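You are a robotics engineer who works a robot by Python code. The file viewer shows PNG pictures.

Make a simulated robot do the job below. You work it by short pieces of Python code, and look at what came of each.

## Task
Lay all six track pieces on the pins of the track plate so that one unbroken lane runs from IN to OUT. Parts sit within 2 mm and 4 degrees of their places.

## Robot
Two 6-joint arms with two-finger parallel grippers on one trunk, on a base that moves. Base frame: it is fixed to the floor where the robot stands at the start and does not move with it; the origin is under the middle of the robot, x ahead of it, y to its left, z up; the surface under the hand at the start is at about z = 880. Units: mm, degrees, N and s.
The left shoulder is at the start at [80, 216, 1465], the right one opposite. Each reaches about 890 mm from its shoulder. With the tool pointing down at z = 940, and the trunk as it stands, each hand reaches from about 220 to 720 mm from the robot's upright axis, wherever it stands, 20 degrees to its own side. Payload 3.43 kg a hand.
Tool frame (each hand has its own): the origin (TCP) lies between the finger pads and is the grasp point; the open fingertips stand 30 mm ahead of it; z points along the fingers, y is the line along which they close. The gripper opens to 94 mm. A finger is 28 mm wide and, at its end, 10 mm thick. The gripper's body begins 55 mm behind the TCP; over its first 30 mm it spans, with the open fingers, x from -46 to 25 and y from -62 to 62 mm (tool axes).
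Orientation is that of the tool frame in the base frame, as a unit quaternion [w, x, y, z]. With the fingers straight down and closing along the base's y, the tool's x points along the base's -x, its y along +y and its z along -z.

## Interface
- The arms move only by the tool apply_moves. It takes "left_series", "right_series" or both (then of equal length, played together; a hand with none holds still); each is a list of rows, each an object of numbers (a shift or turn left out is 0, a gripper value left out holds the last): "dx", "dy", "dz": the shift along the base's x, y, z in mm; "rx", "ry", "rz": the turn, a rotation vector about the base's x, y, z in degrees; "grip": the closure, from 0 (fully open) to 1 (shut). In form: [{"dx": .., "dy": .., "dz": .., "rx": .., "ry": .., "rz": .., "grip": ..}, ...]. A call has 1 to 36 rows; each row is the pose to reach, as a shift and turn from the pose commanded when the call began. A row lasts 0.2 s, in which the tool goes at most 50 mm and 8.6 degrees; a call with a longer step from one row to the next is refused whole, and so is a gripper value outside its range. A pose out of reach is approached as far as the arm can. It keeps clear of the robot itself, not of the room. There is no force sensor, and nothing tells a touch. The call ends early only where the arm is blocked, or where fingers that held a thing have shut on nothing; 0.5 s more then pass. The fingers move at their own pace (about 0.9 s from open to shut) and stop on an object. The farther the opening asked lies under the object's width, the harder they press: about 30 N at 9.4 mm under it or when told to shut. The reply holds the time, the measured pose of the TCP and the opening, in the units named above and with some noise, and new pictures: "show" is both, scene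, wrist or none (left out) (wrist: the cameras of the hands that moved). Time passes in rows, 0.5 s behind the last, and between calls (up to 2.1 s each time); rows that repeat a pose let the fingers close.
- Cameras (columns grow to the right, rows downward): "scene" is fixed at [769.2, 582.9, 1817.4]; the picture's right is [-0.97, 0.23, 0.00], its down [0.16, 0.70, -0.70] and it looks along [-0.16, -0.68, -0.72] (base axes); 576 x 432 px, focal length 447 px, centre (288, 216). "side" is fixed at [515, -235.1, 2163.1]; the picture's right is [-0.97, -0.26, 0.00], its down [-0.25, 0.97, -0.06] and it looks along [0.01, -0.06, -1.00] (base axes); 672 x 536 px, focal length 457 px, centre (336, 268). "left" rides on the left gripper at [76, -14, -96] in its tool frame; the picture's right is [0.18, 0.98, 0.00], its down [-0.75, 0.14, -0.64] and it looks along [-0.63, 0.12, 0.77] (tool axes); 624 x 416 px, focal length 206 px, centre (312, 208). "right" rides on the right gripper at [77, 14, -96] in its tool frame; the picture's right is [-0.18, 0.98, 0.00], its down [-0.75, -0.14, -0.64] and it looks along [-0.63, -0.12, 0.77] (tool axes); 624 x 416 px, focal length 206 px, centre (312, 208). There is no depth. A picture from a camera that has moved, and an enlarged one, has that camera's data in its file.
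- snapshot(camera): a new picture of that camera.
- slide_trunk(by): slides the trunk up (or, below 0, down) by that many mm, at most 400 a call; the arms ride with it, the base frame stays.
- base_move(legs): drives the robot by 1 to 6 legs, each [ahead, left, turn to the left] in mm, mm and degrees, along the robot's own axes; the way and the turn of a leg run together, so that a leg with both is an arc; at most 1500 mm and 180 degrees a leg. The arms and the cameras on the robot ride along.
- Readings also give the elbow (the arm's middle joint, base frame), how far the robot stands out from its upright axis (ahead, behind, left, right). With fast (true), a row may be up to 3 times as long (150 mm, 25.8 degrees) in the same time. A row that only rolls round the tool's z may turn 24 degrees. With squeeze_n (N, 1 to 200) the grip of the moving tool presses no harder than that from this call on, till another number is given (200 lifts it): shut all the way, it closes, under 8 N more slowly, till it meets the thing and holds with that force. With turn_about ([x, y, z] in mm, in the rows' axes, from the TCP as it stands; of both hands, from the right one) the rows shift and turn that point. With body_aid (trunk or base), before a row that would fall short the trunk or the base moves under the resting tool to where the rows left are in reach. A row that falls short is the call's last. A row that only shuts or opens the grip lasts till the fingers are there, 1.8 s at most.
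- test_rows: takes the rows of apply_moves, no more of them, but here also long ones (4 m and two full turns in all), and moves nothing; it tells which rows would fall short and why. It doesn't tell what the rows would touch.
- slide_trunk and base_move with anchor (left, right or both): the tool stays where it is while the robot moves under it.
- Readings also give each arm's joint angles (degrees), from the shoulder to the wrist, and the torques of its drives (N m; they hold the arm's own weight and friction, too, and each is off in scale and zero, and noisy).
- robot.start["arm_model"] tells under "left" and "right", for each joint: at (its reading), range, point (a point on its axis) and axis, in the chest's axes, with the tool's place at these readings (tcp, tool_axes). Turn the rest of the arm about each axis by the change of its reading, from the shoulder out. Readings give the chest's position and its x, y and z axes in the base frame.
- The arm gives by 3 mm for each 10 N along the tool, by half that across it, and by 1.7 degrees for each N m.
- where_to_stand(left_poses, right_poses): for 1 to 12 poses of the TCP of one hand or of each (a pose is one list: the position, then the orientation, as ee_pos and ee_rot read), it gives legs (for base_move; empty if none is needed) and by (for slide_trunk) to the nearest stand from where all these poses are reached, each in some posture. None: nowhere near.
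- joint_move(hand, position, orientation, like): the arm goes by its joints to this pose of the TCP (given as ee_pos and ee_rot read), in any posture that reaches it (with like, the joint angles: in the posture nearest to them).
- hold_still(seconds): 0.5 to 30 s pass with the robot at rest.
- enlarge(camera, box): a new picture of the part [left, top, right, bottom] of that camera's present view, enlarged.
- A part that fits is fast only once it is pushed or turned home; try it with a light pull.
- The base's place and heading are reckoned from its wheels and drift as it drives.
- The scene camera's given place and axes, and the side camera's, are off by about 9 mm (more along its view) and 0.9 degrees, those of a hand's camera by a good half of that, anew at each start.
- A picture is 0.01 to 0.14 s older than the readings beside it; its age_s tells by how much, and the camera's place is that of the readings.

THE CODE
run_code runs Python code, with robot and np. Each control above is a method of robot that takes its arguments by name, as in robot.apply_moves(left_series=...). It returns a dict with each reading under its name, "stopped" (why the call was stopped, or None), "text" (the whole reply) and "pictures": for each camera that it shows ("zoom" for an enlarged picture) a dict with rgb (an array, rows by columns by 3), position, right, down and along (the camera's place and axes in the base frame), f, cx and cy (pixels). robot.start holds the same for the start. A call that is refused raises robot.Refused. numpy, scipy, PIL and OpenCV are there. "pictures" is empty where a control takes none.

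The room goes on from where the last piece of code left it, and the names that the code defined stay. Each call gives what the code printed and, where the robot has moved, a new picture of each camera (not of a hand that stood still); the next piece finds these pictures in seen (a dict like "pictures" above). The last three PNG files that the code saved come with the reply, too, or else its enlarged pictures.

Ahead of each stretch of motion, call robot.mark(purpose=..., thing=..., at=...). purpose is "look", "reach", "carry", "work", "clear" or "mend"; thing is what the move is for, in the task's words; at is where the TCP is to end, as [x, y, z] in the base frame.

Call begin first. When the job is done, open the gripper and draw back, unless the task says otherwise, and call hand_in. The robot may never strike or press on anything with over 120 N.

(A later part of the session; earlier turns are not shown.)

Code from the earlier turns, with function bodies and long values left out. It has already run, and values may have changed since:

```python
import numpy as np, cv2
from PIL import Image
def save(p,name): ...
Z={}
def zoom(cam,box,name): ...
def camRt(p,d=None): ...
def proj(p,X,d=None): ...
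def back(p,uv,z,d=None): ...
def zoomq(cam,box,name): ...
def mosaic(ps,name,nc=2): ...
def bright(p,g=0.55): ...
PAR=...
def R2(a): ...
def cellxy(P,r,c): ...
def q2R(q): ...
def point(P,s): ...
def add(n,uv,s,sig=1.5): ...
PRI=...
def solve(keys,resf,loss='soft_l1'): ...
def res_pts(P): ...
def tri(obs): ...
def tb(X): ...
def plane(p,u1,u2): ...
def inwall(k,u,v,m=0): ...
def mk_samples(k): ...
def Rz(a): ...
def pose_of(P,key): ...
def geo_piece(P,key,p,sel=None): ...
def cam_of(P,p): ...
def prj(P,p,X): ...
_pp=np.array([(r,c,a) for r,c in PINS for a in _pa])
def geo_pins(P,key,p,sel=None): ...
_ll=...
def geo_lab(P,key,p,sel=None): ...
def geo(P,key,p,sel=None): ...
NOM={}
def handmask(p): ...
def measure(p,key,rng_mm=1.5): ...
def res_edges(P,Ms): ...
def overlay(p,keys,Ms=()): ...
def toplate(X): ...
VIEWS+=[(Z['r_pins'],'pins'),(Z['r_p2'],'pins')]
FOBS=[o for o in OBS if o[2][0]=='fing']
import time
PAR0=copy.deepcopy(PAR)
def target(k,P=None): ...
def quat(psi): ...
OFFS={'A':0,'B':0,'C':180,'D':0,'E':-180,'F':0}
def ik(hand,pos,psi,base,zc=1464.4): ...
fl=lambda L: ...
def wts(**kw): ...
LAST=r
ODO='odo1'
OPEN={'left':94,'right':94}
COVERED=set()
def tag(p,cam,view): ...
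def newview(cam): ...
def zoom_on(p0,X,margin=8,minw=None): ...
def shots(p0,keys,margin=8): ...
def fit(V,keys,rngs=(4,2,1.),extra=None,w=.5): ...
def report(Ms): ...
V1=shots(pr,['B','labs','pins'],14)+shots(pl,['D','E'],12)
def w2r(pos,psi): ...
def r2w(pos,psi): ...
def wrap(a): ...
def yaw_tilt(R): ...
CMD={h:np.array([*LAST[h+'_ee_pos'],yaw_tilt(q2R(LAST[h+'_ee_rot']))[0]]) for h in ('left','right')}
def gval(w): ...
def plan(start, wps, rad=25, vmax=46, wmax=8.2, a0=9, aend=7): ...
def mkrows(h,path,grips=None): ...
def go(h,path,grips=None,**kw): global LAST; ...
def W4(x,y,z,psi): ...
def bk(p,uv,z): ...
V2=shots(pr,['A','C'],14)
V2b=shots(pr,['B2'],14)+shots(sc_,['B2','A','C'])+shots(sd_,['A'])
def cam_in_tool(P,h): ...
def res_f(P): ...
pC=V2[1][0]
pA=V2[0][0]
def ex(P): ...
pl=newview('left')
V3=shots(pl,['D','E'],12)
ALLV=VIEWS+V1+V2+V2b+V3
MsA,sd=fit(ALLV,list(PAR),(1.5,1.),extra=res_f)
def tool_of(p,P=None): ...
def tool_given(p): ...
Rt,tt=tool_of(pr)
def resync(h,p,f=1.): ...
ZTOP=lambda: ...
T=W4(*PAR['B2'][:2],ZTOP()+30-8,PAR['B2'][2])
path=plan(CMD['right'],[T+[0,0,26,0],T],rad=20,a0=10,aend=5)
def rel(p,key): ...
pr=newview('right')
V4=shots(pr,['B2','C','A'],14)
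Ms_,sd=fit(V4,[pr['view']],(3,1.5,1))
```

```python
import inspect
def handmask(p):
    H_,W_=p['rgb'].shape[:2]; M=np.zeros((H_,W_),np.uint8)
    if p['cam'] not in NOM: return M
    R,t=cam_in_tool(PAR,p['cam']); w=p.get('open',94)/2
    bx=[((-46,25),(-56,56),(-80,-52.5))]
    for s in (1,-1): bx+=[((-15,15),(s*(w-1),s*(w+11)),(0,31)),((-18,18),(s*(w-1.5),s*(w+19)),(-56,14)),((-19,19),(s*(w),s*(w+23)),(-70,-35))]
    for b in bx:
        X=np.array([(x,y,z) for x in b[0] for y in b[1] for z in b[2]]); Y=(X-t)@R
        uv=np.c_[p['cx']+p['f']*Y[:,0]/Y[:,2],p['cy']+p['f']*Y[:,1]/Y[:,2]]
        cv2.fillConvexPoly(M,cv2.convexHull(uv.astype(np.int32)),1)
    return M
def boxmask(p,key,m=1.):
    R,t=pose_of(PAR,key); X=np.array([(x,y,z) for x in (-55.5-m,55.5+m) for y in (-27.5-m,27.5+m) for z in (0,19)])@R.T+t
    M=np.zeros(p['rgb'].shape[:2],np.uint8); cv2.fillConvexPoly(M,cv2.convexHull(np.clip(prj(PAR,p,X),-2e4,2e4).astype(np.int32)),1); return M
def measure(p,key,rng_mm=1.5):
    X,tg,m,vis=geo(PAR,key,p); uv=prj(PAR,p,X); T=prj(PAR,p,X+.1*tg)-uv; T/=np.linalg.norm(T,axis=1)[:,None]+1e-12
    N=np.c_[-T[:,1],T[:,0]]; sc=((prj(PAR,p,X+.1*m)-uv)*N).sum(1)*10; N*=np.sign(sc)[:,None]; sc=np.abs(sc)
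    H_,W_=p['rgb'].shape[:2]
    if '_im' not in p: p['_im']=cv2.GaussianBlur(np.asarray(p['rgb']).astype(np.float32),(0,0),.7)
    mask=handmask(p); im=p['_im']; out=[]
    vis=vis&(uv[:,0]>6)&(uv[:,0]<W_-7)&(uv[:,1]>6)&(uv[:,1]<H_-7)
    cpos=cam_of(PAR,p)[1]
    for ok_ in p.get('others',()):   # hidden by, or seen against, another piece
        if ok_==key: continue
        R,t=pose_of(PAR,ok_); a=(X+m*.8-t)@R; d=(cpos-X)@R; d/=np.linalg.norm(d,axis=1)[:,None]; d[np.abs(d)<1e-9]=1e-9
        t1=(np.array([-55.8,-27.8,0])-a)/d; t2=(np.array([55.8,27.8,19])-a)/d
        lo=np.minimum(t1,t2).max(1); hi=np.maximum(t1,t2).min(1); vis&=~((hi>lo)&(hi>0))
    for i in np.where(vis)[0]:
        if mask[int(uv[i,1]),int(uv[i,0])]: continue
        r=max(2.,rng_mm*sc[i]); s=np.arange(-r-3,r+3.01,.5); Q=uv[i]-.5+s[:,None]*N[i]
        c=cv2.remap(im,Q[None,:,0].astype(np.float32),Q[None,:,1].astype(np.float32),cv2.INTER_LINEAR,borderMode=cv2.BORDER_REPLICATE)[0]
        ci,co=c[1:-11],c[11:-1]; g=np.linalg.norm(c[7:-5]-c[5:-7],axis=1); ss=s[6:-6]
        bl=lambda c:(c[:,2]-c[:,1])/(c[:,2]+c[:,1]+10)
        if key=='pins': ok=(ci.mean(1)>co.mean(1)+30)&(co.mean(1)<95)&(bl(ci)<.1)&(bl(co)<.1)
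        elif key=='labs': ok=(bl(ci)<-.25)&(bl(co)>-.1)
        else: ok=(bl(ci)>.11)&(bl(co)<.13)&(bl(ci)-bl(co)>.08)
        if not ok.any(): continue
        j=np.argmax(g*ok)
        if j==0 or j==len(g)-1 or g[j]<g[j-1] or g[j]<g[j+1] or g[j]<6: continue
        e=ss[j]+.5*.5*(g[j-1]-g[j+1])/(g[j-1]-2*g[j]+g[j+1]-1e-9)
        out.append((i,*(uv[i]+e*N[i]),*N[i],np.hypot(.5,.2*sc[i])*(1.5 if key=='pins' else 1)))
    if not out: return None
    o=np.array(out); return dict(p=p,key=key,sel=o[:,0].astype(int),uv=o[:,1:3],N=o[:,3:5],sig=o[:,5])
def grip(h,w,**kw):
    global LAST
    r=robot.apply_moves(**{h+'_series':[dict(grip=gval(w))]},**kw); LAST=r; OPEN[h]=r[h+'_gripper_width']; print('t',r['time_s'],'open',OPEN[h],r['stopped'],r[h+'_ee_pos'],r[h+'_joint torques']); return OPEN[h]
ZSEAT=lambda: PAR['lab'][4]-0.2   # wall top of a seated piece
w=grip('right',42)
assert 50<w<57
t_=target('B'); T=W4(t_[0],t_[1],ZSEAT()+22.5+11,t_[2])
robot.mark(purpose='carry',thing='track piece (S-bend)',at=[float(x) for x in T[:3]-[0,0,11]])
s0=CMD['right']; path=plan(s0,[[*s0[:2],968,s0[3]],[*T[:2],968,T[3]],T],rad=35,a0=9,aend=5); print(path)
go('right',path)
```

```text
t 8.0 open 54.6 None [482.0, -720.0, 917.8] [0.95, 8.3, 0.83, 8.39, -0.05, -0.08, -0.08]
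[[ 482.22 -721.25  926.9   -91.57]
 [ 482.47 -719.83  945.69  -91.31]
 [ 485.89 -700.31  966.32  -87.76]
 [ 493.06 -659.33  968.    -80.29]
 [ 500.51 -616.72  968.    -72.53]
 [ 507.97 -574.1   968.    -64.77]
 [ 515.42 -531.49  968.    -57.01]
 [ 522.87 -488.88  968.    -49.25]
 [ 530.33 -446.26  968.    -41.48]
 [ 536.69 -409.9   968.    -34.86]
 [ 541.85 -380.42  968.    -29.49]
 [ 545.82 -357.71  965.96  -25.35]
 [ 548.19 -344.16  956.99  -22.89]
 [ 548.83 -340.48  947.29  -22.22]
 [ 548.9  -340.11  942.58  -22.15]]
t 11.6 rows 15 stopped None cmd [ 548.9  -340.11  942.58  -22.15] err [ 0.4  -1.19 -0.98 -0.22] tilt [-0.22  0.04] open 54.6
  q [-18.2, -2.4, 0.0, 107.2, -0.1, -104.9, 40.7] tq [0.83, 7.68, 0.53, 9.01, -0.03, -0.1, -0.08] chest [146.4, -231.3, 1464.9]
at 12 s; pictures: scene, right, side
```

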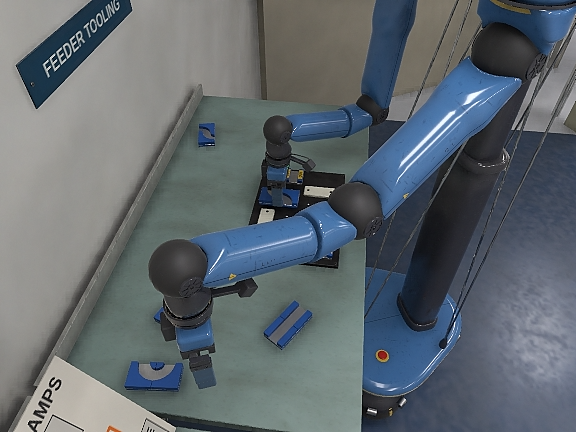

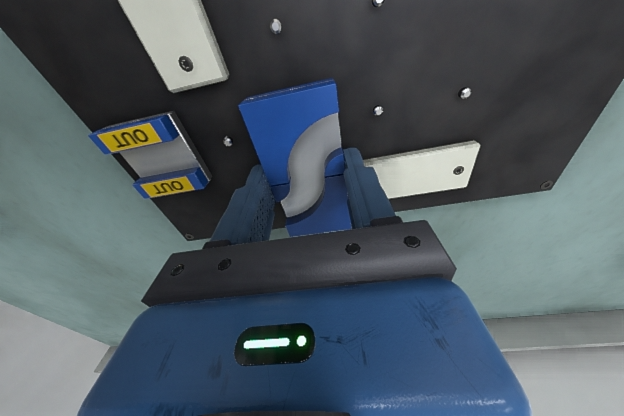

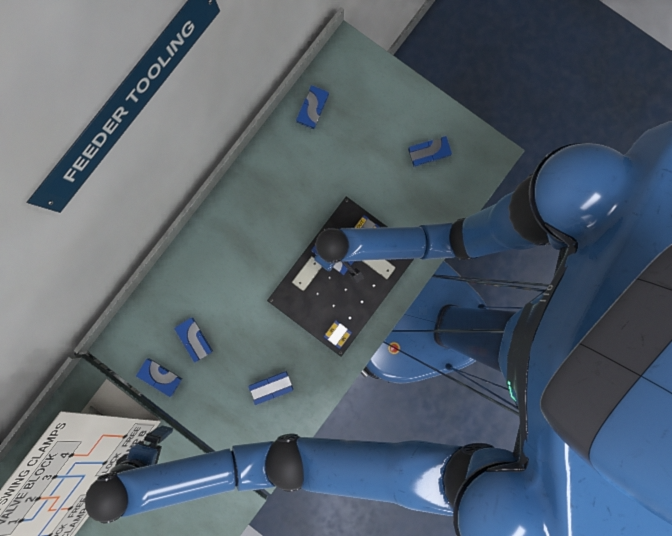

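```python
CELLS={'F':((3,3),(2,3)),'E':((1,3),(1,2)),'D':((2,2),(3,2)),'C':((2,1),(3,1)),'B':((1,1),(1,0)),'A':((0,1),(0,0))}
PLACED={}; NH=[0]
def shots(p0,keys,margin=8,others=()):
    out=[]
    for key in keys:
        X,_,_,vis=geo(PAR,key,p0)
        if key=='labs': G=[X[_ll[:,1]==s] for s in (1,-1)]
        elif key=='pins': G=[X[vis&((_pp[:,0]<2)==a)&((_pp[:,1]<2)==b)] for a in (0,1) for b in (0,1)]
        else: G=[X[vis]]
        for g in G:
            p=zoom_on(p0,g,margin) if len(g) else None
            if p is not None: p['others']=list(others); out.append((p,key))
    return out
def err_of(key):
    t=target(key[0]); q=PAR[key]; e=(q[:2]-t[:2])@R2(PAR['plate'][2]); z0=ZSEAT()-PAR['H'][0]
    print(key,'off (plate X,Y)',e,'yaw %.2f'%(wrap(2*(q[2]-t[2]))/2 if key[0] in 'ABF' else wrap(q[2]-t[2])),'above seat %.2f'%(q[3]-z0),'tilt',q[4:6])
def look_held(h,k,bite,fwd=0,fixed=('scene','side'),name='h.png',rngs=(3,1.5,.8)):
    global COVERED
    old=set(COVERED); COVERED=COVERED|set(CELLS[k])
    p0=newview(h); resync(h,p0,0); PRI[p0['view']]=(np.zeros(6),[1.5,1.5,1,.15,.15,.2])
    oth=list(PLACED.values())
    NH[0]+=1; key=k+'h%d'%NH[0]
    def init():
        Rt,tt=tool_of(p0); psi=yaw_tilt(Rt)[0]
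        PAR[key]=np.array([*(tt[:2]+R2(psi)@[fwd,0]),psi-OFFS[k],tt[2]-30+bite-PAR['H'][0],0,0]); PRI[key]=(PAR[key].copy(),[3,3,2,1,.7,1.])
    init()
    Vp=shots(p0,['labs','pins']+oth,12,oth+[key]); Vh=shots(p0,[key],10,oth)
    Vf=[]
    for c in fixed: Vf+=shots(newview(c),[key],8,oth)
    COVERED=old
    Mp,sd=fit(Vp,[p0['view']],rngs); report(Mp); print('view',PAR[p0['view']],sd)
    init(); Mh,sd=fit(Vh,[key],rngs); report(Mh); print(sd); err_of(key); rel(p0,key)
    mosaic([overlay(p,[kk],Mp+Mh) for p,kk in Vh+Vf+Vp][:6],name,3)
    return dict(p0=p0,key=key,Vp=Vp,Vh=Vh,Vf=Vf)
L1=look_held('right','B',7.5,name='h1.png')
```

```text
tracking err [ 0.05 -0.14  0.39 -0.13] tilt [-0.06  0.03]
right labs 60 0.18 0.31 | right pins 4 -3.56 0.57 | right pins 27 -0.66 1.95 | right pins 15 -0.04 5.23 | right pins 14 0.25 2.1 | 
view [-0.09  0.18 -0.12  0.06 -0.03 -0.05] {'v6': array([0.35, 0.3 , 0.19, 0.09, 0.13, 0.05])}
right Bh1 60 -0.02 0.24 | 
{'Bh1': array([0.13, 0.24, 0.18, 0.36, 0.61, 0.29])}
Bh1 off (plate X,Y) [ 0.32 -0.19] yaw -0.11 above seat 11.74 tilt [0.08 0.25]
tool [ 549.29 -343.51  942.84] -22.53 [-0. -0.] | piece rel (fwd,left) [ 0.37 -0.25] yaw 0.07 bite 7.98
at 12 s; pictures: none, as the robot has not moved
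```

View /workdir/runs/start0/h1.png

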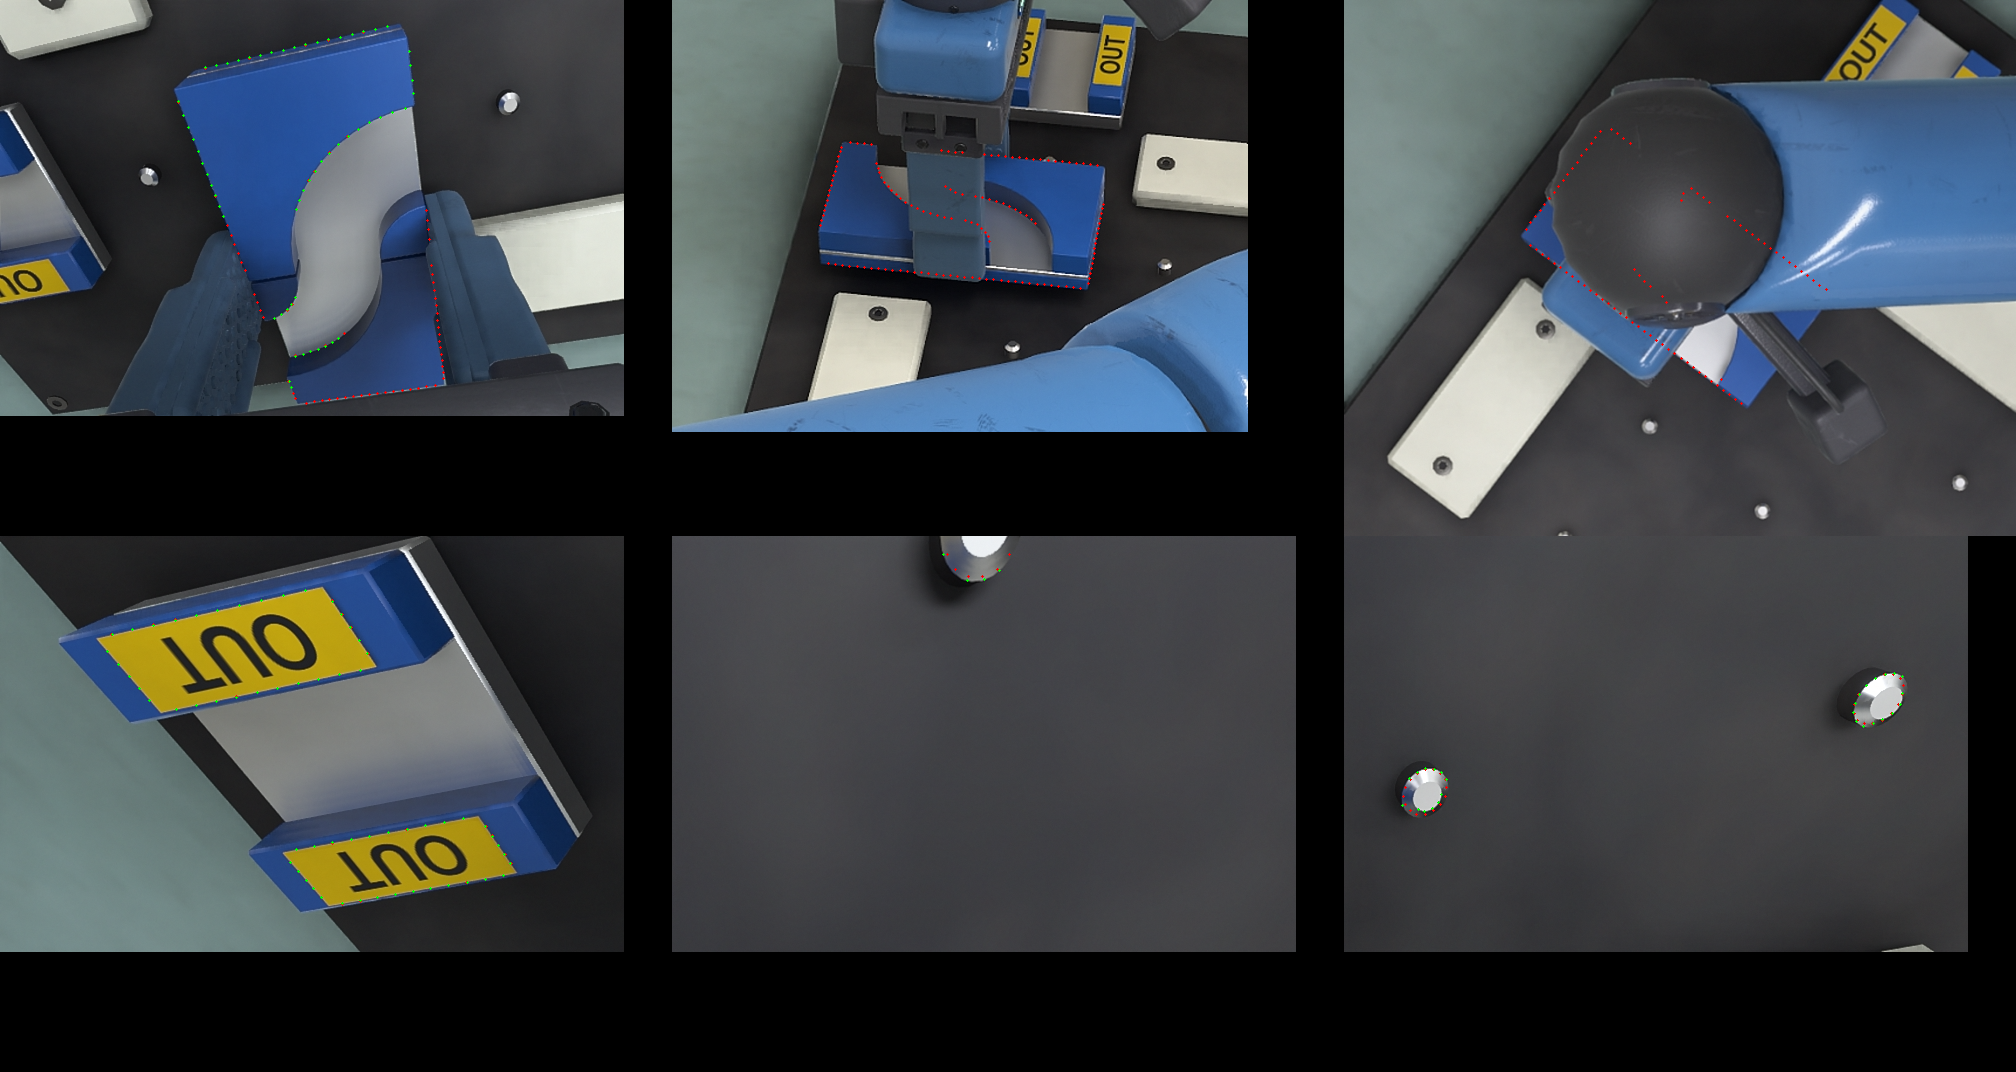

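```python
def seat_target(h,L,above=-0.6):
    key=L['key']; t=target(key[0]); q=PAR[key]; z0=ZSEAT()-PAR['H'][0]
    da=-(wrap(2*(q[2]-t[2]))/2); tt=tool_of(L['p0'])[1]
    d=t[:2]-(tt[:2]+R2(da)@(q[:2]-tt[:2]))
    return CMD[h]+np.r_[R2(-PAR[ODO][2])@d,z0+above-q[3],da]
T=seat_target('right',L1); s0=CMD['right'].copy(); print(T-s0)
path=np.array([T+[0,0,dz,0] for dz in (9.5,6,3,1,0)])
go('right',path)
L2=look_held('right','B',8,name='h2.png'); Image.open('h2.png').save('h2b.png')
```

```text
[ -0.23   0.29 -12.34   0.11]
t 12.7 rows 5 stopped None cmd [ 548.67 -339.82  930.24  -22.03] err [ 0.53 -0.78  0.96  0.13] tilt [-0.09  0.13] open 54.6
  q [-18.3, -2.6, 0.0, 105.3, -0.1, -102.9, 40.3] tq [0.83, 7.71, 0.45, 7.96, -0.21, 0.03, 0.04] chest [146.3, -231.4, 1464.9]
tracking err [ 0.26  0.11 -0.05  0.21] tilt [-0.11  0.12]
right labs 60 0.2 0.24 | right pins 5 -4.18 0.44 | right pins 28 -0.66 1.82 | right pins 12 -0.88 5.74 | right pins 16 0.05 2.17 | 
view [-0.14 -0.07  0.94  0.05 -0.04 -0.03] {'v7': array([0.32, 0.27, 0.18, 0.09, 0.12, 0.05])}
right Bh2 61 -0.04 0.21 | 
{'Bh2': array([0.13, 0.24, 0.18, 0.35, 0.6 , 0.28])}
Bh2 off (plate X,Y) [0.11 0.03] yaw 0.32 above seat 0.17 tilt [0.1  0.31]
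tool [ 549.25 -343.21  931.15] -22.05 [-0.06  0.08] | piece rel (fwd,left) [ 0.31 -0.3 ] yaw 0.03 bite 8.1
at 13 s; pictures: scene, right, side
```

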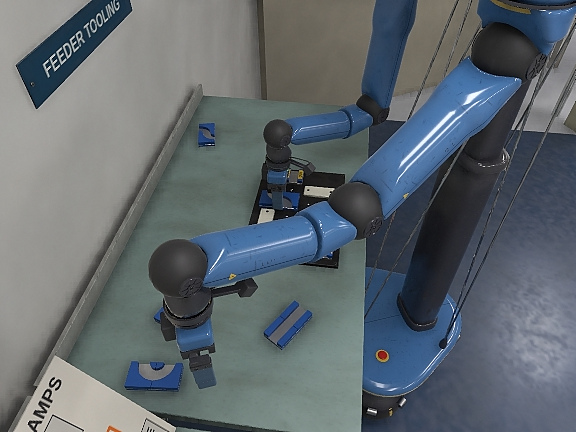

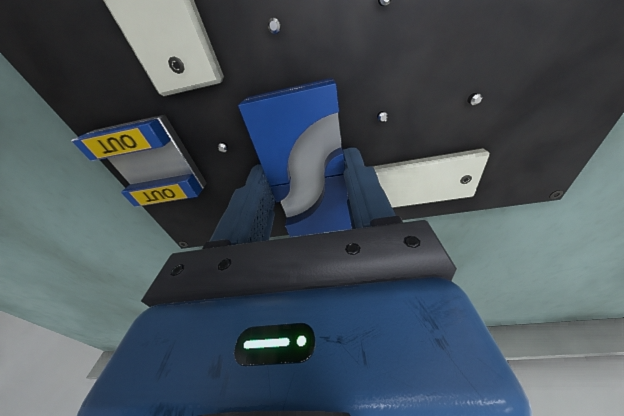

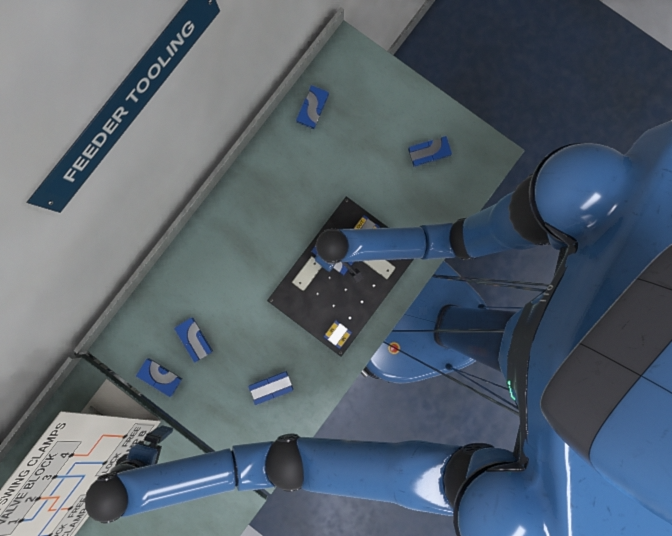

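```python
def release(h,w,thing):
    robot.mark(purpose='clear',thing=thing,at=[float(CMD[h][0]),float(CMD[h][1]),960.]); return grip(h,w)
def check_loose(k,cams=('side','scene')):
    V=[]
    for c in cams: V+=shots(newview(c),[k])
    key=k[0]+'chk'; PAR[key]=PAR[k].copy(); M,sd=fit([(p,key) for p,_ in V],[key],(3,1.5)); report(M); d=PAR[key]-PAR[k]; print(k,'moved by',d); del PAR[key]
    assert np.abs(d).max()<1.5 and sum(len(m['sel']) for m in M)>50
def reach(h,k,psi,bite,thing,zc=962,fwd=0,via=(),w=None):
    xy=PAR[k][:2]-R2(psi)@[fwd,0]
    T=W4(*xy,ZTOP()+30-bite,psi); s0=CMD[h]
    robot.mark(purpose='reach',thing=thing,at=[float(x) for x in T[:3]])
    path=plan(s0,[[*s0[:2],zc,s0[3]],*via,[*T[:2],zc-5,T[3]],T],rad=30,a0=9,aend=5); n=len(path)
    go(h,path,None if w is None else [None]*(n//2)+[gval(w)]*(n-n//2))
def look_grasp(h,k,name,extra=()):
    p0=newview(h); resync(h,p0,0); PRI[p0['view']]=(np.zeros(6),[1.5,1.5,1,.15,.15,.2]); V=shots(p0,[k,*extra],14)
    M,sd=fit(V,[p0['view']],(4,2,1)); report(M); print(PAR[p0['view']],sd); rel(p0,k); mosaic([overlay(p,[kk],M) for p,kk in V],name,3); return dict(p0=p0,V=V,key=k)
def look_placed(ks,cams=('side','scene'),name='p.png'):
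    for k in ks:
        if k not in PLACED:
            PLACED[k]=k+'p'; PAR[k+'p']=np.array([*target(k),ZSEAT()-PAR['H'][0],0,0]); COVERED.update(CELLS[k])
        PRI[k+'p']=(np.array([*target(k),ZSEAT()-PAR['H'][0],0,0]),[2,2,2,2,1,1])
    V=[]
    for c in cams: V+=shots(newview(c),[k+'p' for k in ks],8,list(PLACED.values()))
    M,sd=fit(V,[k+'p' for k in ks],(2,1)); report(M)
    for k in ks: err_of(k+'p'); print('   sd',sd[k+'p'])
    mosaic([overlay(p,[kk],M) for p,kk in V][:6],name,3); return V
check_loose('A')
release('right',70,'track piece (S-bend)')
reach('right','A',PAR['A'][2],4.6,'track piece (second S-bend)')
G2=look_grasp('right','A','g2.png')
VB=look_placed(['B'],name='p1.png')
```

```text
side Achk 91 0.05 0.42 | scene Achk 130 0.05 0.57 | 
A moved by [-0.04 -0.05 -0.04]
t 13.7 open 67.1 None [547.0, -345.3, 931.1] [-3.37, 11.09, 0.58, 8.0, 2.38, 2.08, -0.15]
t 17.9 rows 16 stopped None cmd [ 715.97 -737.75  921.78  -97.61] err [0.63 1.15 0.22 0.23] tilt [-0.08  0.09] open 69.3
  q [30.9, 39.4, 0.0, 42.5, -0.1, -82.0, 66.7] tq [0.61, 19.04, 0.62, 7.87, -0.12, -0.16, -0.03] chest [148.3, -232.6, 1465.6]
tracking err [ 0.4  -0.15  0.8   0.19] tilt [0.08 0.09]
right A 104 -0.09 0.29 | 
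[ 0.43  0.3  -0.5  -0.02  0.01 -0.05] {'v8': array([0.34, 0.33, 0.32, 0.13, 0.14, 0.11])}
tool [ 715.79 -741.66  922.11] -97.66 [0.06 0.09] | piece rel (fwd,left) [ 0.24 -0.73] yaw -0.15 bite 4.27
side Bp 64 -0.04 0.42 | scene Bp 132 0.03 0.25 | 
Bp off (plate X,Y) [ 0.29 -0.48] yaw 0.17 above seat -0.55 tilt [0.16 0.09]
   sd [0.08 0.11 0.15 0.13 0.26 0.23]
at 18 s; pictures: scene, right, side, g2.png
```

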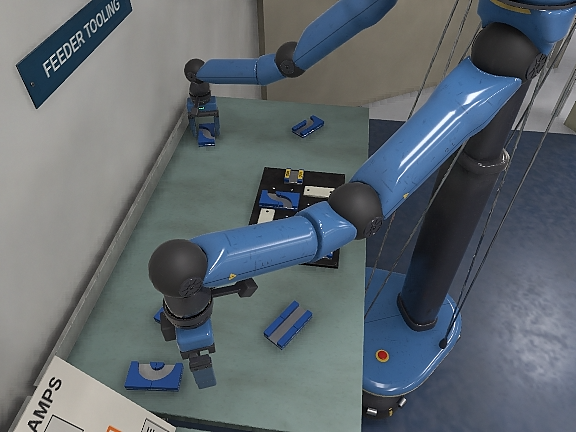

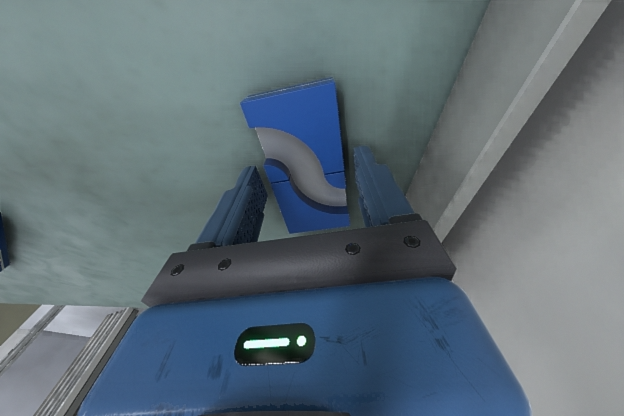

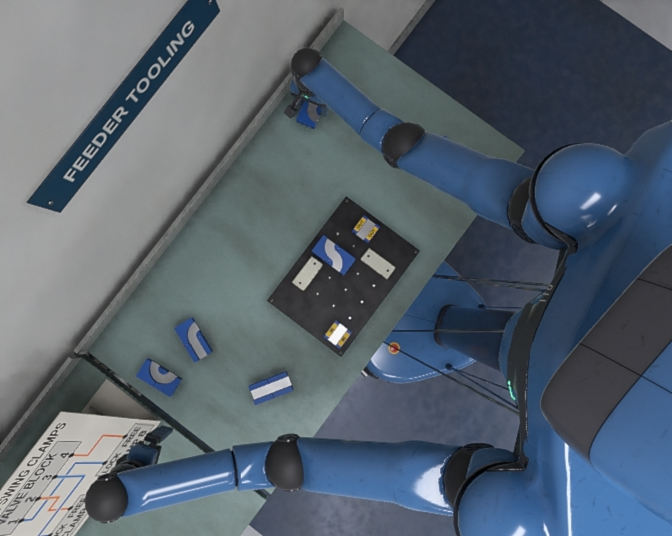

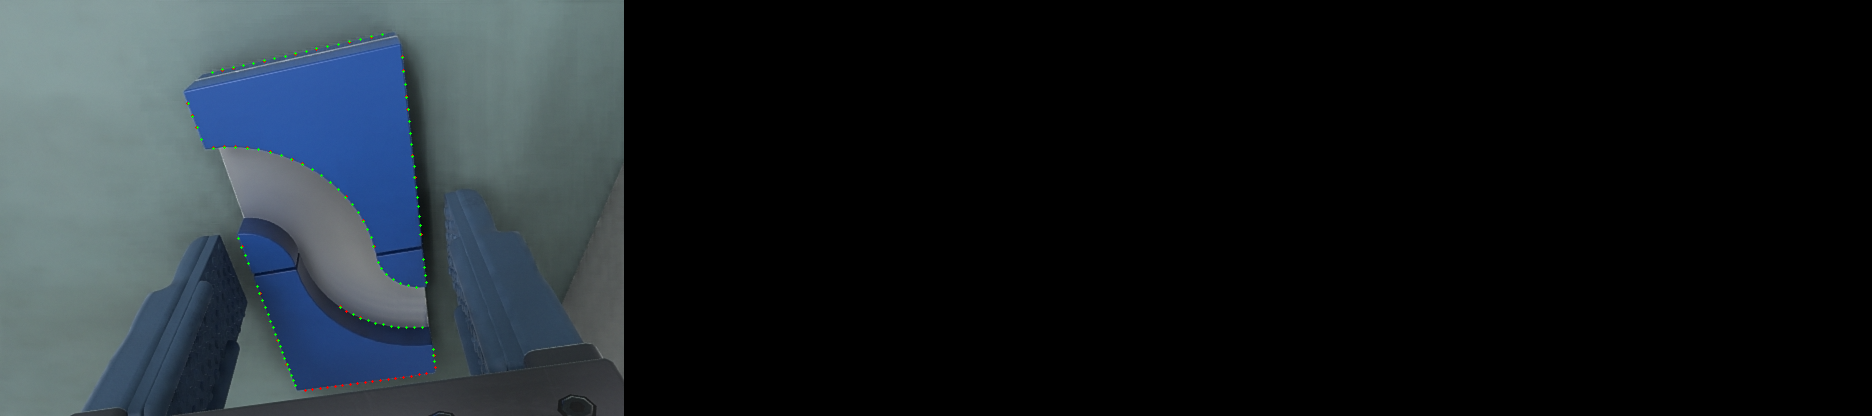

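```python
PAR['blk']=np.array([46.,20,899.,1.5]); PRI['blk']=(PAR['blk'].copy(),[5,5,5,1])
_bb=np.array([(j,a,b,na,nb) for j in (0,1) for a,b,na,nb in [(s,t,s,0) for s in (1,-1) for t in np.linspace(-.8,.8,10)]+[(t,s,0,s) for s in (1,-1) for t in np.linspace(-.9,.9,20)]])
def blkpt(j,a,b,z):
    xy=(-56+a,-84+b) if j==0 else (84+b,56+a)
    return np.array([*(PAR['plate'][:2]+R2(PAR['plate'][2])@xy),z])
s1=newview('scene'); s2=newview('side')
Xb=np.array([blkpt(0,a,b,899) for a in (-46,46) for b in (-20,20)])
b1=zoom_on(s1,Xb,4); b2=zoom_on(s2,Xb,4)
def crop(p,box,s):
    x0,y0,x1,y1=box; im=cv2.resize(np.asarray(p['rgb']).astype(np.uint8)[y0:y1,x0:x1],None,fx=s,fy=s,interpolation=cv2.INTER_CUBIC)
    q={k:v for k,v in p.items() if k not in('_im','_mask')}; q.update(rgb=im,f=p['f']*s,cx=(p['cx']-x0)*s,cy=(p['cy']-y0)*s); return q
k1=crop(b1,(150,150,430,290),3); k2=crop(b2,(196,130,476,410),2); k3=crop(Z['r_corner'],(320,270,600,416),3); k4=crop(Z['r_out'],(340,20,620,190),3)
mosaic([bright(k1,.7),k2,bright(k3,.7),bright(k4,.7)],'blk.png')
```

```text
at 18 s; pictures: blk.png
```

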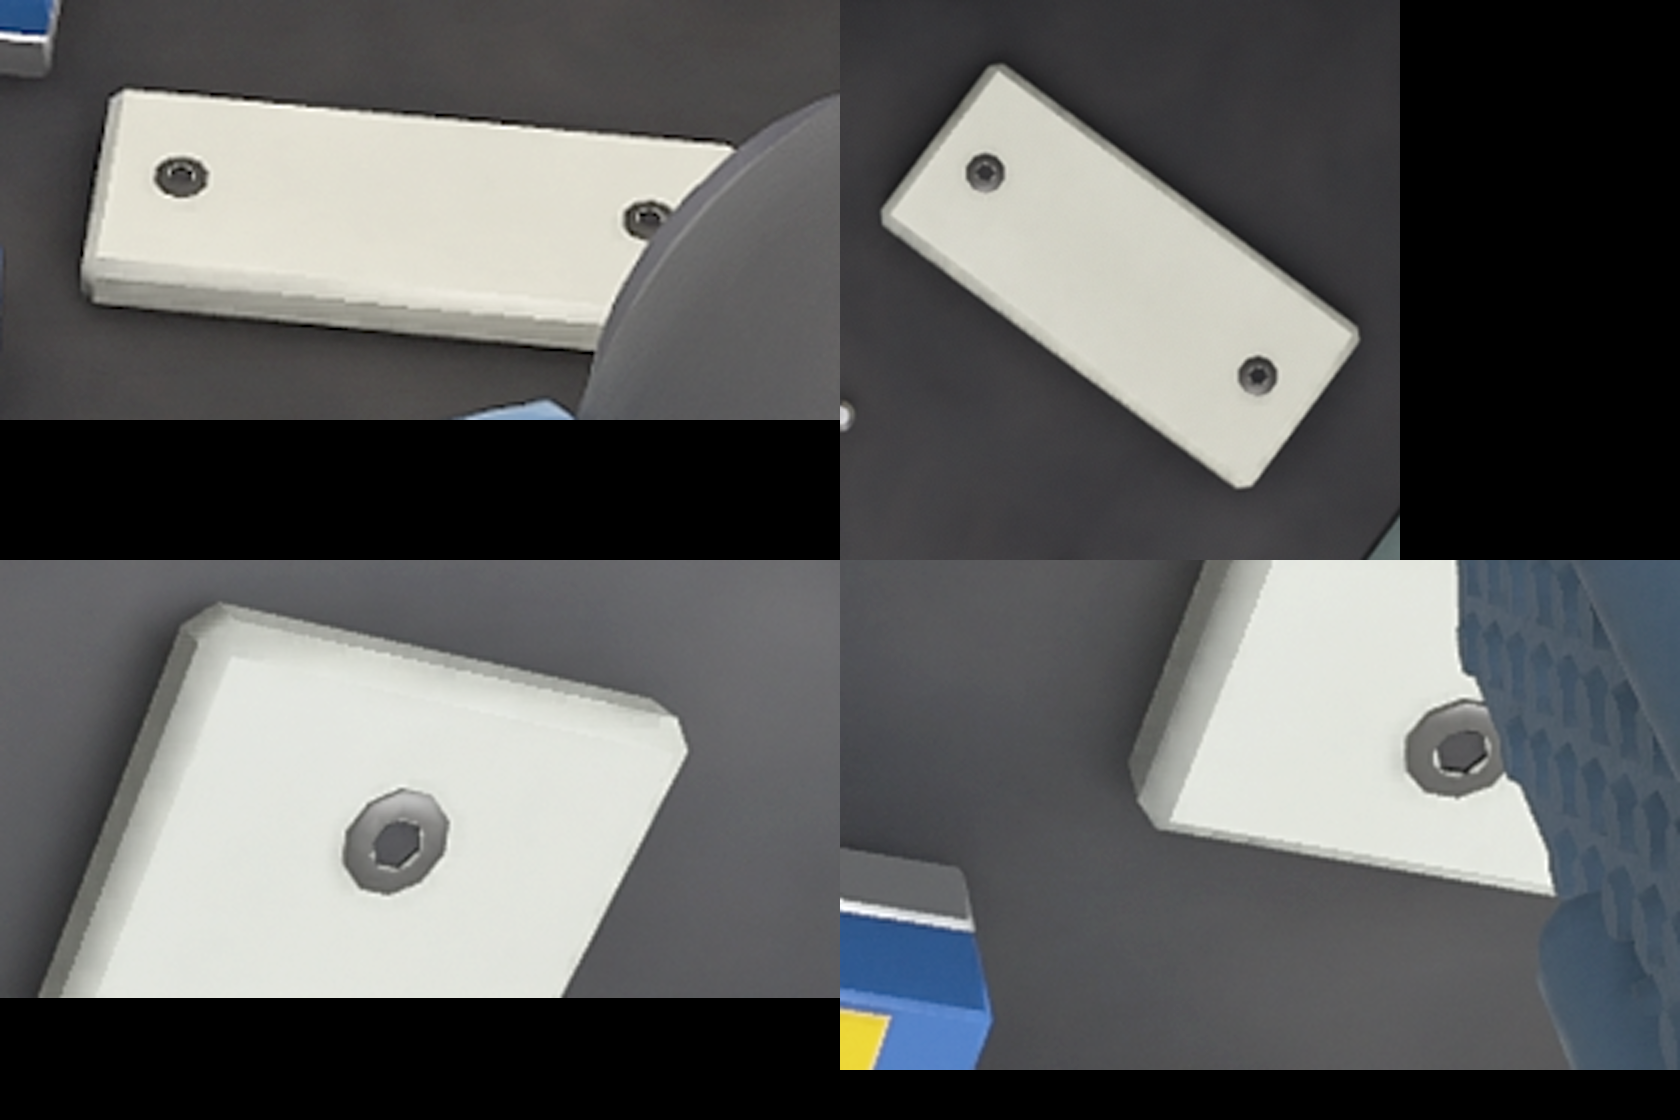

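View /workdir/runs/start0/blk.png

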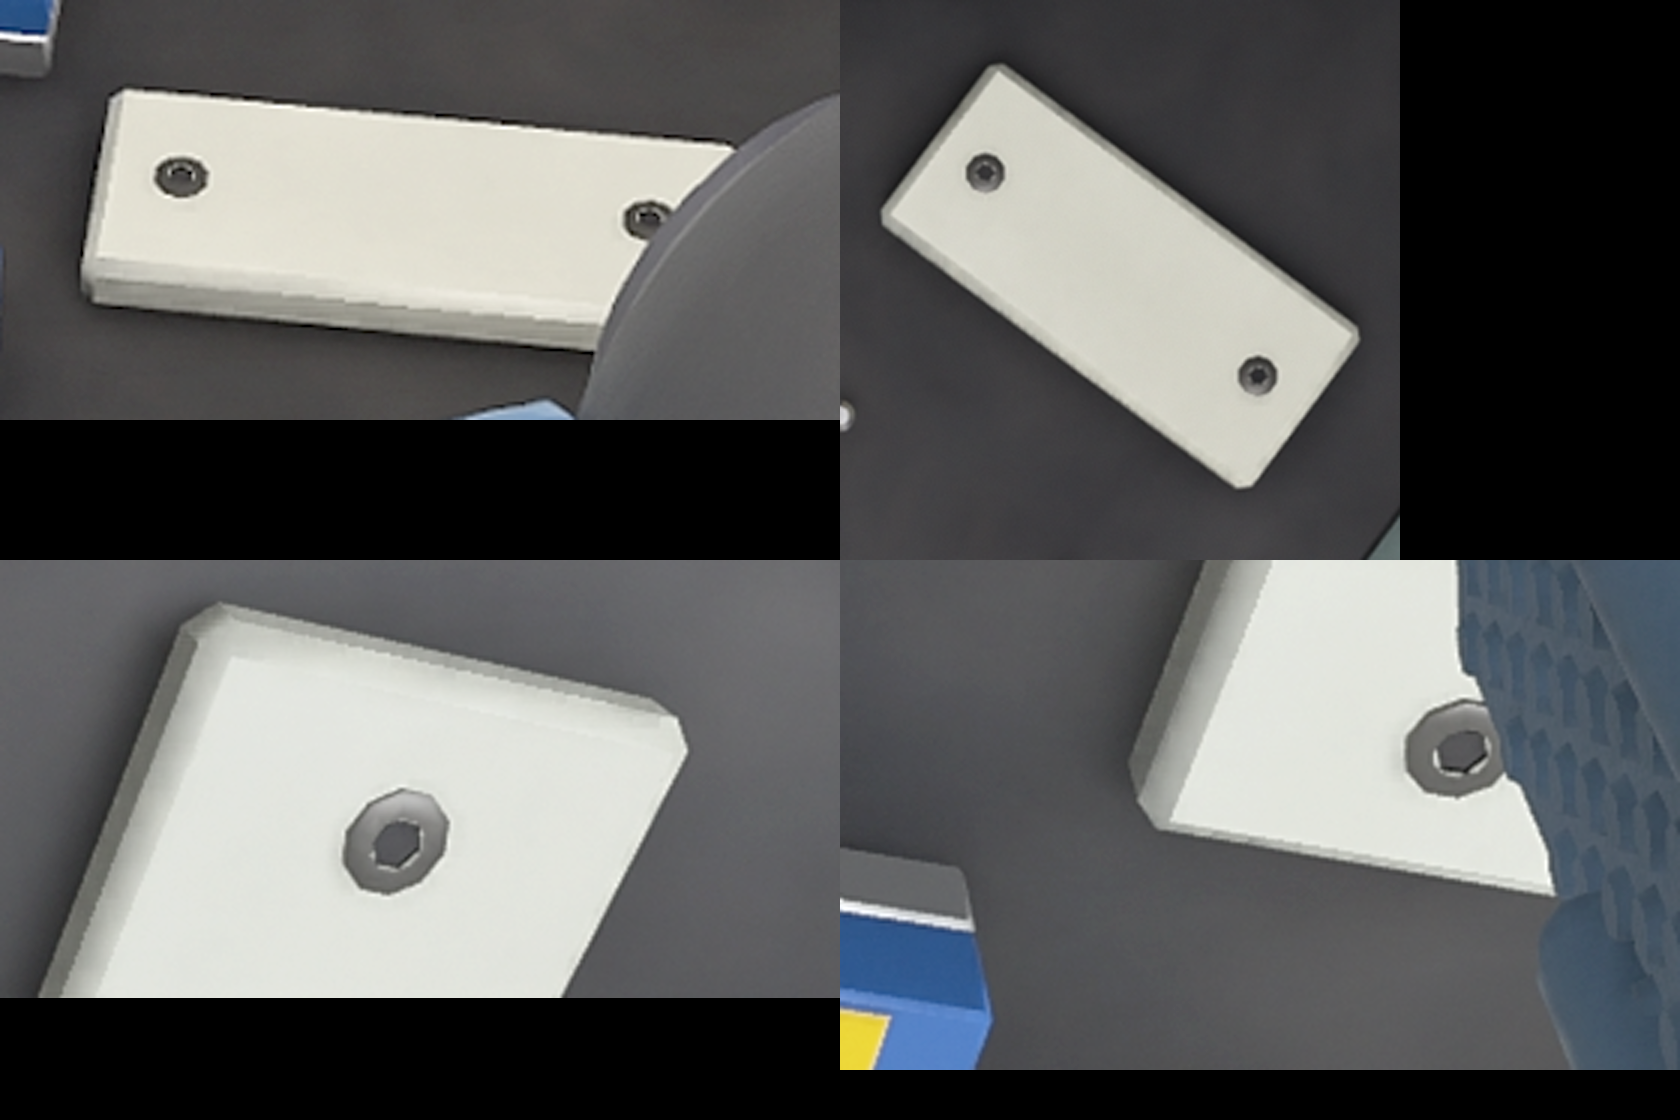

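```python
def tri(obs):
    A=np.zeros((3,3));b=np.zeros(3);L=[]
    for p,uv in obs:
        R,t=cam_of(PAR,p); d=R@np.array([(uv[0]-p['cx'])/p['f'],(uv[1]-p['cy'])/p['f'],1]); d/=np.linalg.norm(d)
        M=np.eye(3)-np.outer(d,d); A+=M; b+=M@t; L.append((M,t))
    X=np.linalg.solve(A,b); return X,np.array([np.linalg.norm(M@(X-t)) for M,t in L])
for o in [[(k1,(99,256)),(k2,(51,217))],[(k1,(124,91)),(k2,(160,70)),(k4,(329,263))],[(k3,(232,96)),(k2,(511,335)),(k1,(731,146))],[(k1,(181,174)),(k2,(145,173)),(k4,(621,191))]]:
    X,e=tri(o); print(toplate(X),e)
print('seat top',ZSEAT())
Rt,tt=tool_of(G2['p0']); F=np.array([tt+Rt@[sx*13.6,sy*(OPEN['right']/2+o),30] for sx in (1,-1) for sy in (1,-1) for o in (0,10)])
f1=zoom_on(s1,F,4); f1=crop(f1,(188,130,388,280),4)
def dots(p,X,g=.7):
    im=bright(p,g).copy()
    for u,v in prj(PAR,p,X): cv2.circle(im,(int(u),int(v)),2,(255,0,0),-1)
    return im
Rt,tt=tool_of(L2['p0']); F2=np.array([tt+Rt@[sx*13.6,sy*(27.3+o),30] for sx in (1,-1) for sy in (1,-1) for o in (0,10)])
f2=crop(L2['Vf'][0][0],(170,190,370,340),4)
Rt,tt=tool_of(V2[0][0]); F3=np.array([tt+Rt@[sx*13.6,sy*(35.9+o),30] for sx in (1,-1) for sy in (1,-1) for o in (0,10)])
f3=crop(V2b[1][0],(10,40,230,190),4)
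f4=crop(L2['Vh'][0][0],(380,150,580,300),4)
mosaic([dots(f1,F),dots(f2,F2),dots(f3,F3),dots(f4,F2)],'fing.png')
```

```text
[[-12.44 -66.07 899.29]] [0.08 0.08]
[[ -12.09 -102.41  898.93]] [0.33 0.52 0.3 ]
[[-100.18 -102.13  899.1 ]] [0.06 0.14 0.11]
[[-22.27 -84.29 899.86]] [0.13 0.07 0.15]
seat top 909.0776546548485
at 18 s; pictures: fing.png
```

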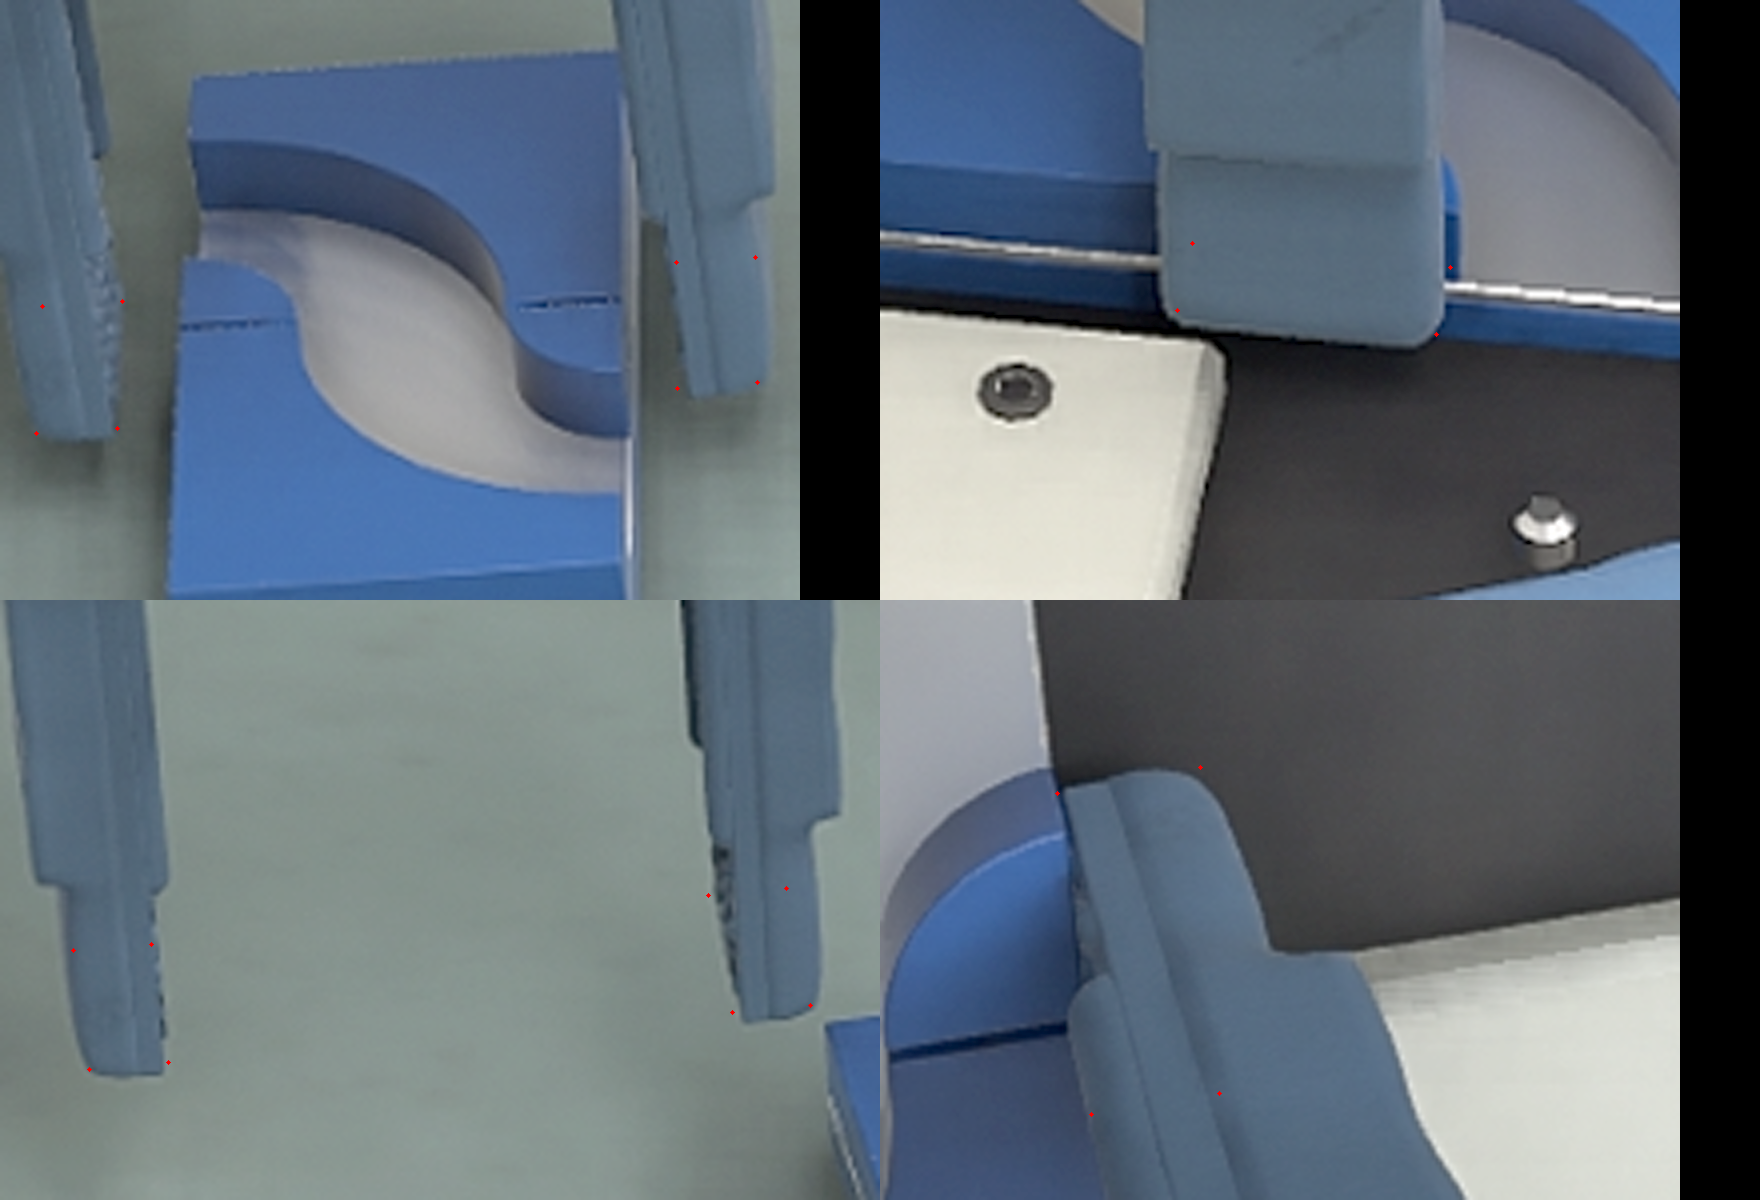

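```python
PAR['fg']=np.array([1.]); PRI['fg']=(np.array([.8]),[1.]); PRI['fw']=(np.array([13.8,30]),[.5,.4])
TOBS=[(f1,(111,438),G2['p0'],1,1,69.5),(f1,(692,398),G2['p0'],1,-1,69.5),(f3,(163,473),V2[0][0],1,1,71.8),(f3,(745,423),V2[0][0],1,-1,71.8),
      (Z['c_hand'],(186,267),Z['r_out'],-1,-1,94),(Z['c_hand'],(251,259),Z['r_out'],1,-1,94),(f4,(186,189),L2['p0'],1,1,54.6)]
def res_f(P):
    out=[]
    for n,uv,s,sig in FOBS:
        p=Z[n]
        if p['cam'] in NOM:
            R,t=cam_in_tool(P,p['cam']); Y=(np.array([s[2]*P['fw'][0],s[3]+np.sign(s[3])*P['fg'][0],P['fw'][1]])-t)@R
            out.append((np.array([p['cx'],p['cy']])+p['f']*Y[:2]/Y[2]-uv)/sig)
    for p,uv,ph,sx,sy,w in TOBS:
        Rt,tt=tool_of(ph,P); out.append((prj(P,p,tt+Rt@[sx*P['fw'][0],sy*(w/2+P['fg'][0]),P['fw'][1]])[0]-uv)/(1.5 if p is Z['c_hand'] else 2.5))
    return np.concatenate(out)
PRI[V4[0][0]['view']]=PRI['v2']
for L in (L1,L2,G2): PRI[L['p0']['view']]=PRI['v2']
ALLV=VIEWS+V1+V2+V2b+V3+V4+L1['Vp']+L2['Vp']+G2['V']+VB
keys=[k for k in PAR if k not in('blk','Bh1','Bh2')]
t0=time.time(); MsA,sd=fit(ALLV,keys,(1.,1.),extra=res_f); print(time.time()-t0)
for k in keys: print(k,PAR[k],sd[k])
print(res_f(PAR)); rel(G2['p0'],'A'); err_of('Bp')
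```

```text
21.73815417289734
side [ 6.83  1.73 -5.23  0.31 -0.23  0.21] [1.28 1.18 0.93 0.05 0.05 0.05]
scene [11.7   3.77  8.51  0.03  0.75  0.92] [1.01 0.62 0.94 0.02 0.04 0.04]
left [ 4.51 -4.49  3.56  0.26  0.29 -0.11] [0.41 0.5  0.62 0.1  0.08 0.07]
right [ 4.54  5.4  -7.92  0.25 -0.36  0.32] [0.27 0.4  0.46 0.07 0.05 0.05]
plate [ 507.18 -296.05  -22.28] [0.51 0.46 0.06]
pitch [55.95] [0.05]
zpin [897.99] [0.58]
ztab [879.89] [0.55]
H [18.9] [0.16]
LW [111.01  54.91] [0.14 0.09]
fw [13.88 30.1 ] [0.15 0.39]
A [ 714.35 -740.95  -97.82] [0.73 0.6  0.08]
B [ 553.2  -774.    -95.33] [0.73 0.57 0.09]
C [ 358.56 -700.12 -148.78] [0.67 0.55 0.09]
D [865.6  -18.47 -43.75] [0.65 0.58 0.08]
E [929.78 104.64 163.69] [0.71 0.63 0.09]
F [ 623.51   54.38 -144.5 ] [0.58 0.51 0.09]
dim [110.83  54.75   8.27  12.85   0.37] [0.14 0.11 0.12 0.04 0.18]
pin [2.78 2.  ] [0.03 0.2 ]
lab [ 20.21 140.08   6.3   20.05 911.4 ] [0.03 0.11 0.03 0.05 0.54]
odo1 [ 0.28 -3.43 -0.2 ] [0.56 0.55 0.06]
v1 [-0.26 -0.25  0.25  0.03  0.02  0.07] [0.47 0.46 0.24 0.06 0.09 0.06]
v2 [ 0.26  0.24 -0.12  0.09 -0.04  0.03] [0.47 0.46 0.42 0.07 0.08 0.07]
v3 [-0.45  0.17  0.03 -0.03  0.02 -0.03] [0.31 0.32 0.22 0.08 0.05 0.05]
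B2 [ 480.82 -723.79  -91.72] [0.69 0.54 0.1 ]
v0left [-0.1   0.2  -0.2   0.01  0.04 -0.06] [0.47 0.45 0.42 0.07 0.08 0.07]
v0right [ 0.28 -0.2  -0.21 -0.05  0.05 -0.06] [0.46 0.45 0.22 0.05 0.07 0.06]
mleft [ 76.06 -14.11 -96.07] [0.29 0.29 0.28]
mright [ 77.02  14.25 -95.99] [0.25 0.24 0.28]
odo1a [-0.53 -4.03 -0.23] [0.66 0.66 0.07]
v4 [-0.09 -0.02  0.02 -0.05  0.03  0.06] [0.45 0.44 0.42 0.07 0.08 0.07]
v5 [ 0.65 -0.37 -0.21 -0.02  0.06 -0.06] [0.3  0.31 0.24 0.08 0.05 0.05]
v6 [ 0.09  0.02 -0.22  0.05 -0.02  0.01] [0.34 0.34 0.24 0.07 0.09 0.06]
v7 [ 0.07 -0.11  0.79  0.01 -0.03  0.01] [0.34 0.34 0.24 0.07 0.09 0.06]
v8 [-0.26  0.3  -0.23  0.02  0.01 -0.04] [0.33 0.34 0.29 0.09 0.09 0.08]
Bp [ 548.52 -343.66  -22.12  892.03    0.14    0.04] [0.53 0.48 0.17 0.56 0.27 0.24]
fg [1.04] [0.12]
[-0.03  0.01  0.09  0.51  0.77 -0.07  0.49 -1.96 -0.41 -0.5  -0.26  1.32  0.38 -0.35 -0.14 -0.02  0.85  0.27 -0.42 -0.07  0.12  0.51 -0.71  0.07  1.31  0.13
 -0.67 -1.08 -0.12  0.59]
tool [ 714.69 -741.94  922.29] -97.66 [0.1 0.1] | piece rel (fwd,left) [-0.93 -0.47] yaw -0.16 bite 6.49
Bp off (plate X,Y) [ 0.35 -0.42] yaw 0.16 above seat -0.27 tilt [0.14 0.04]
at 18 s; pictures: none, as the robot has not moved
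```

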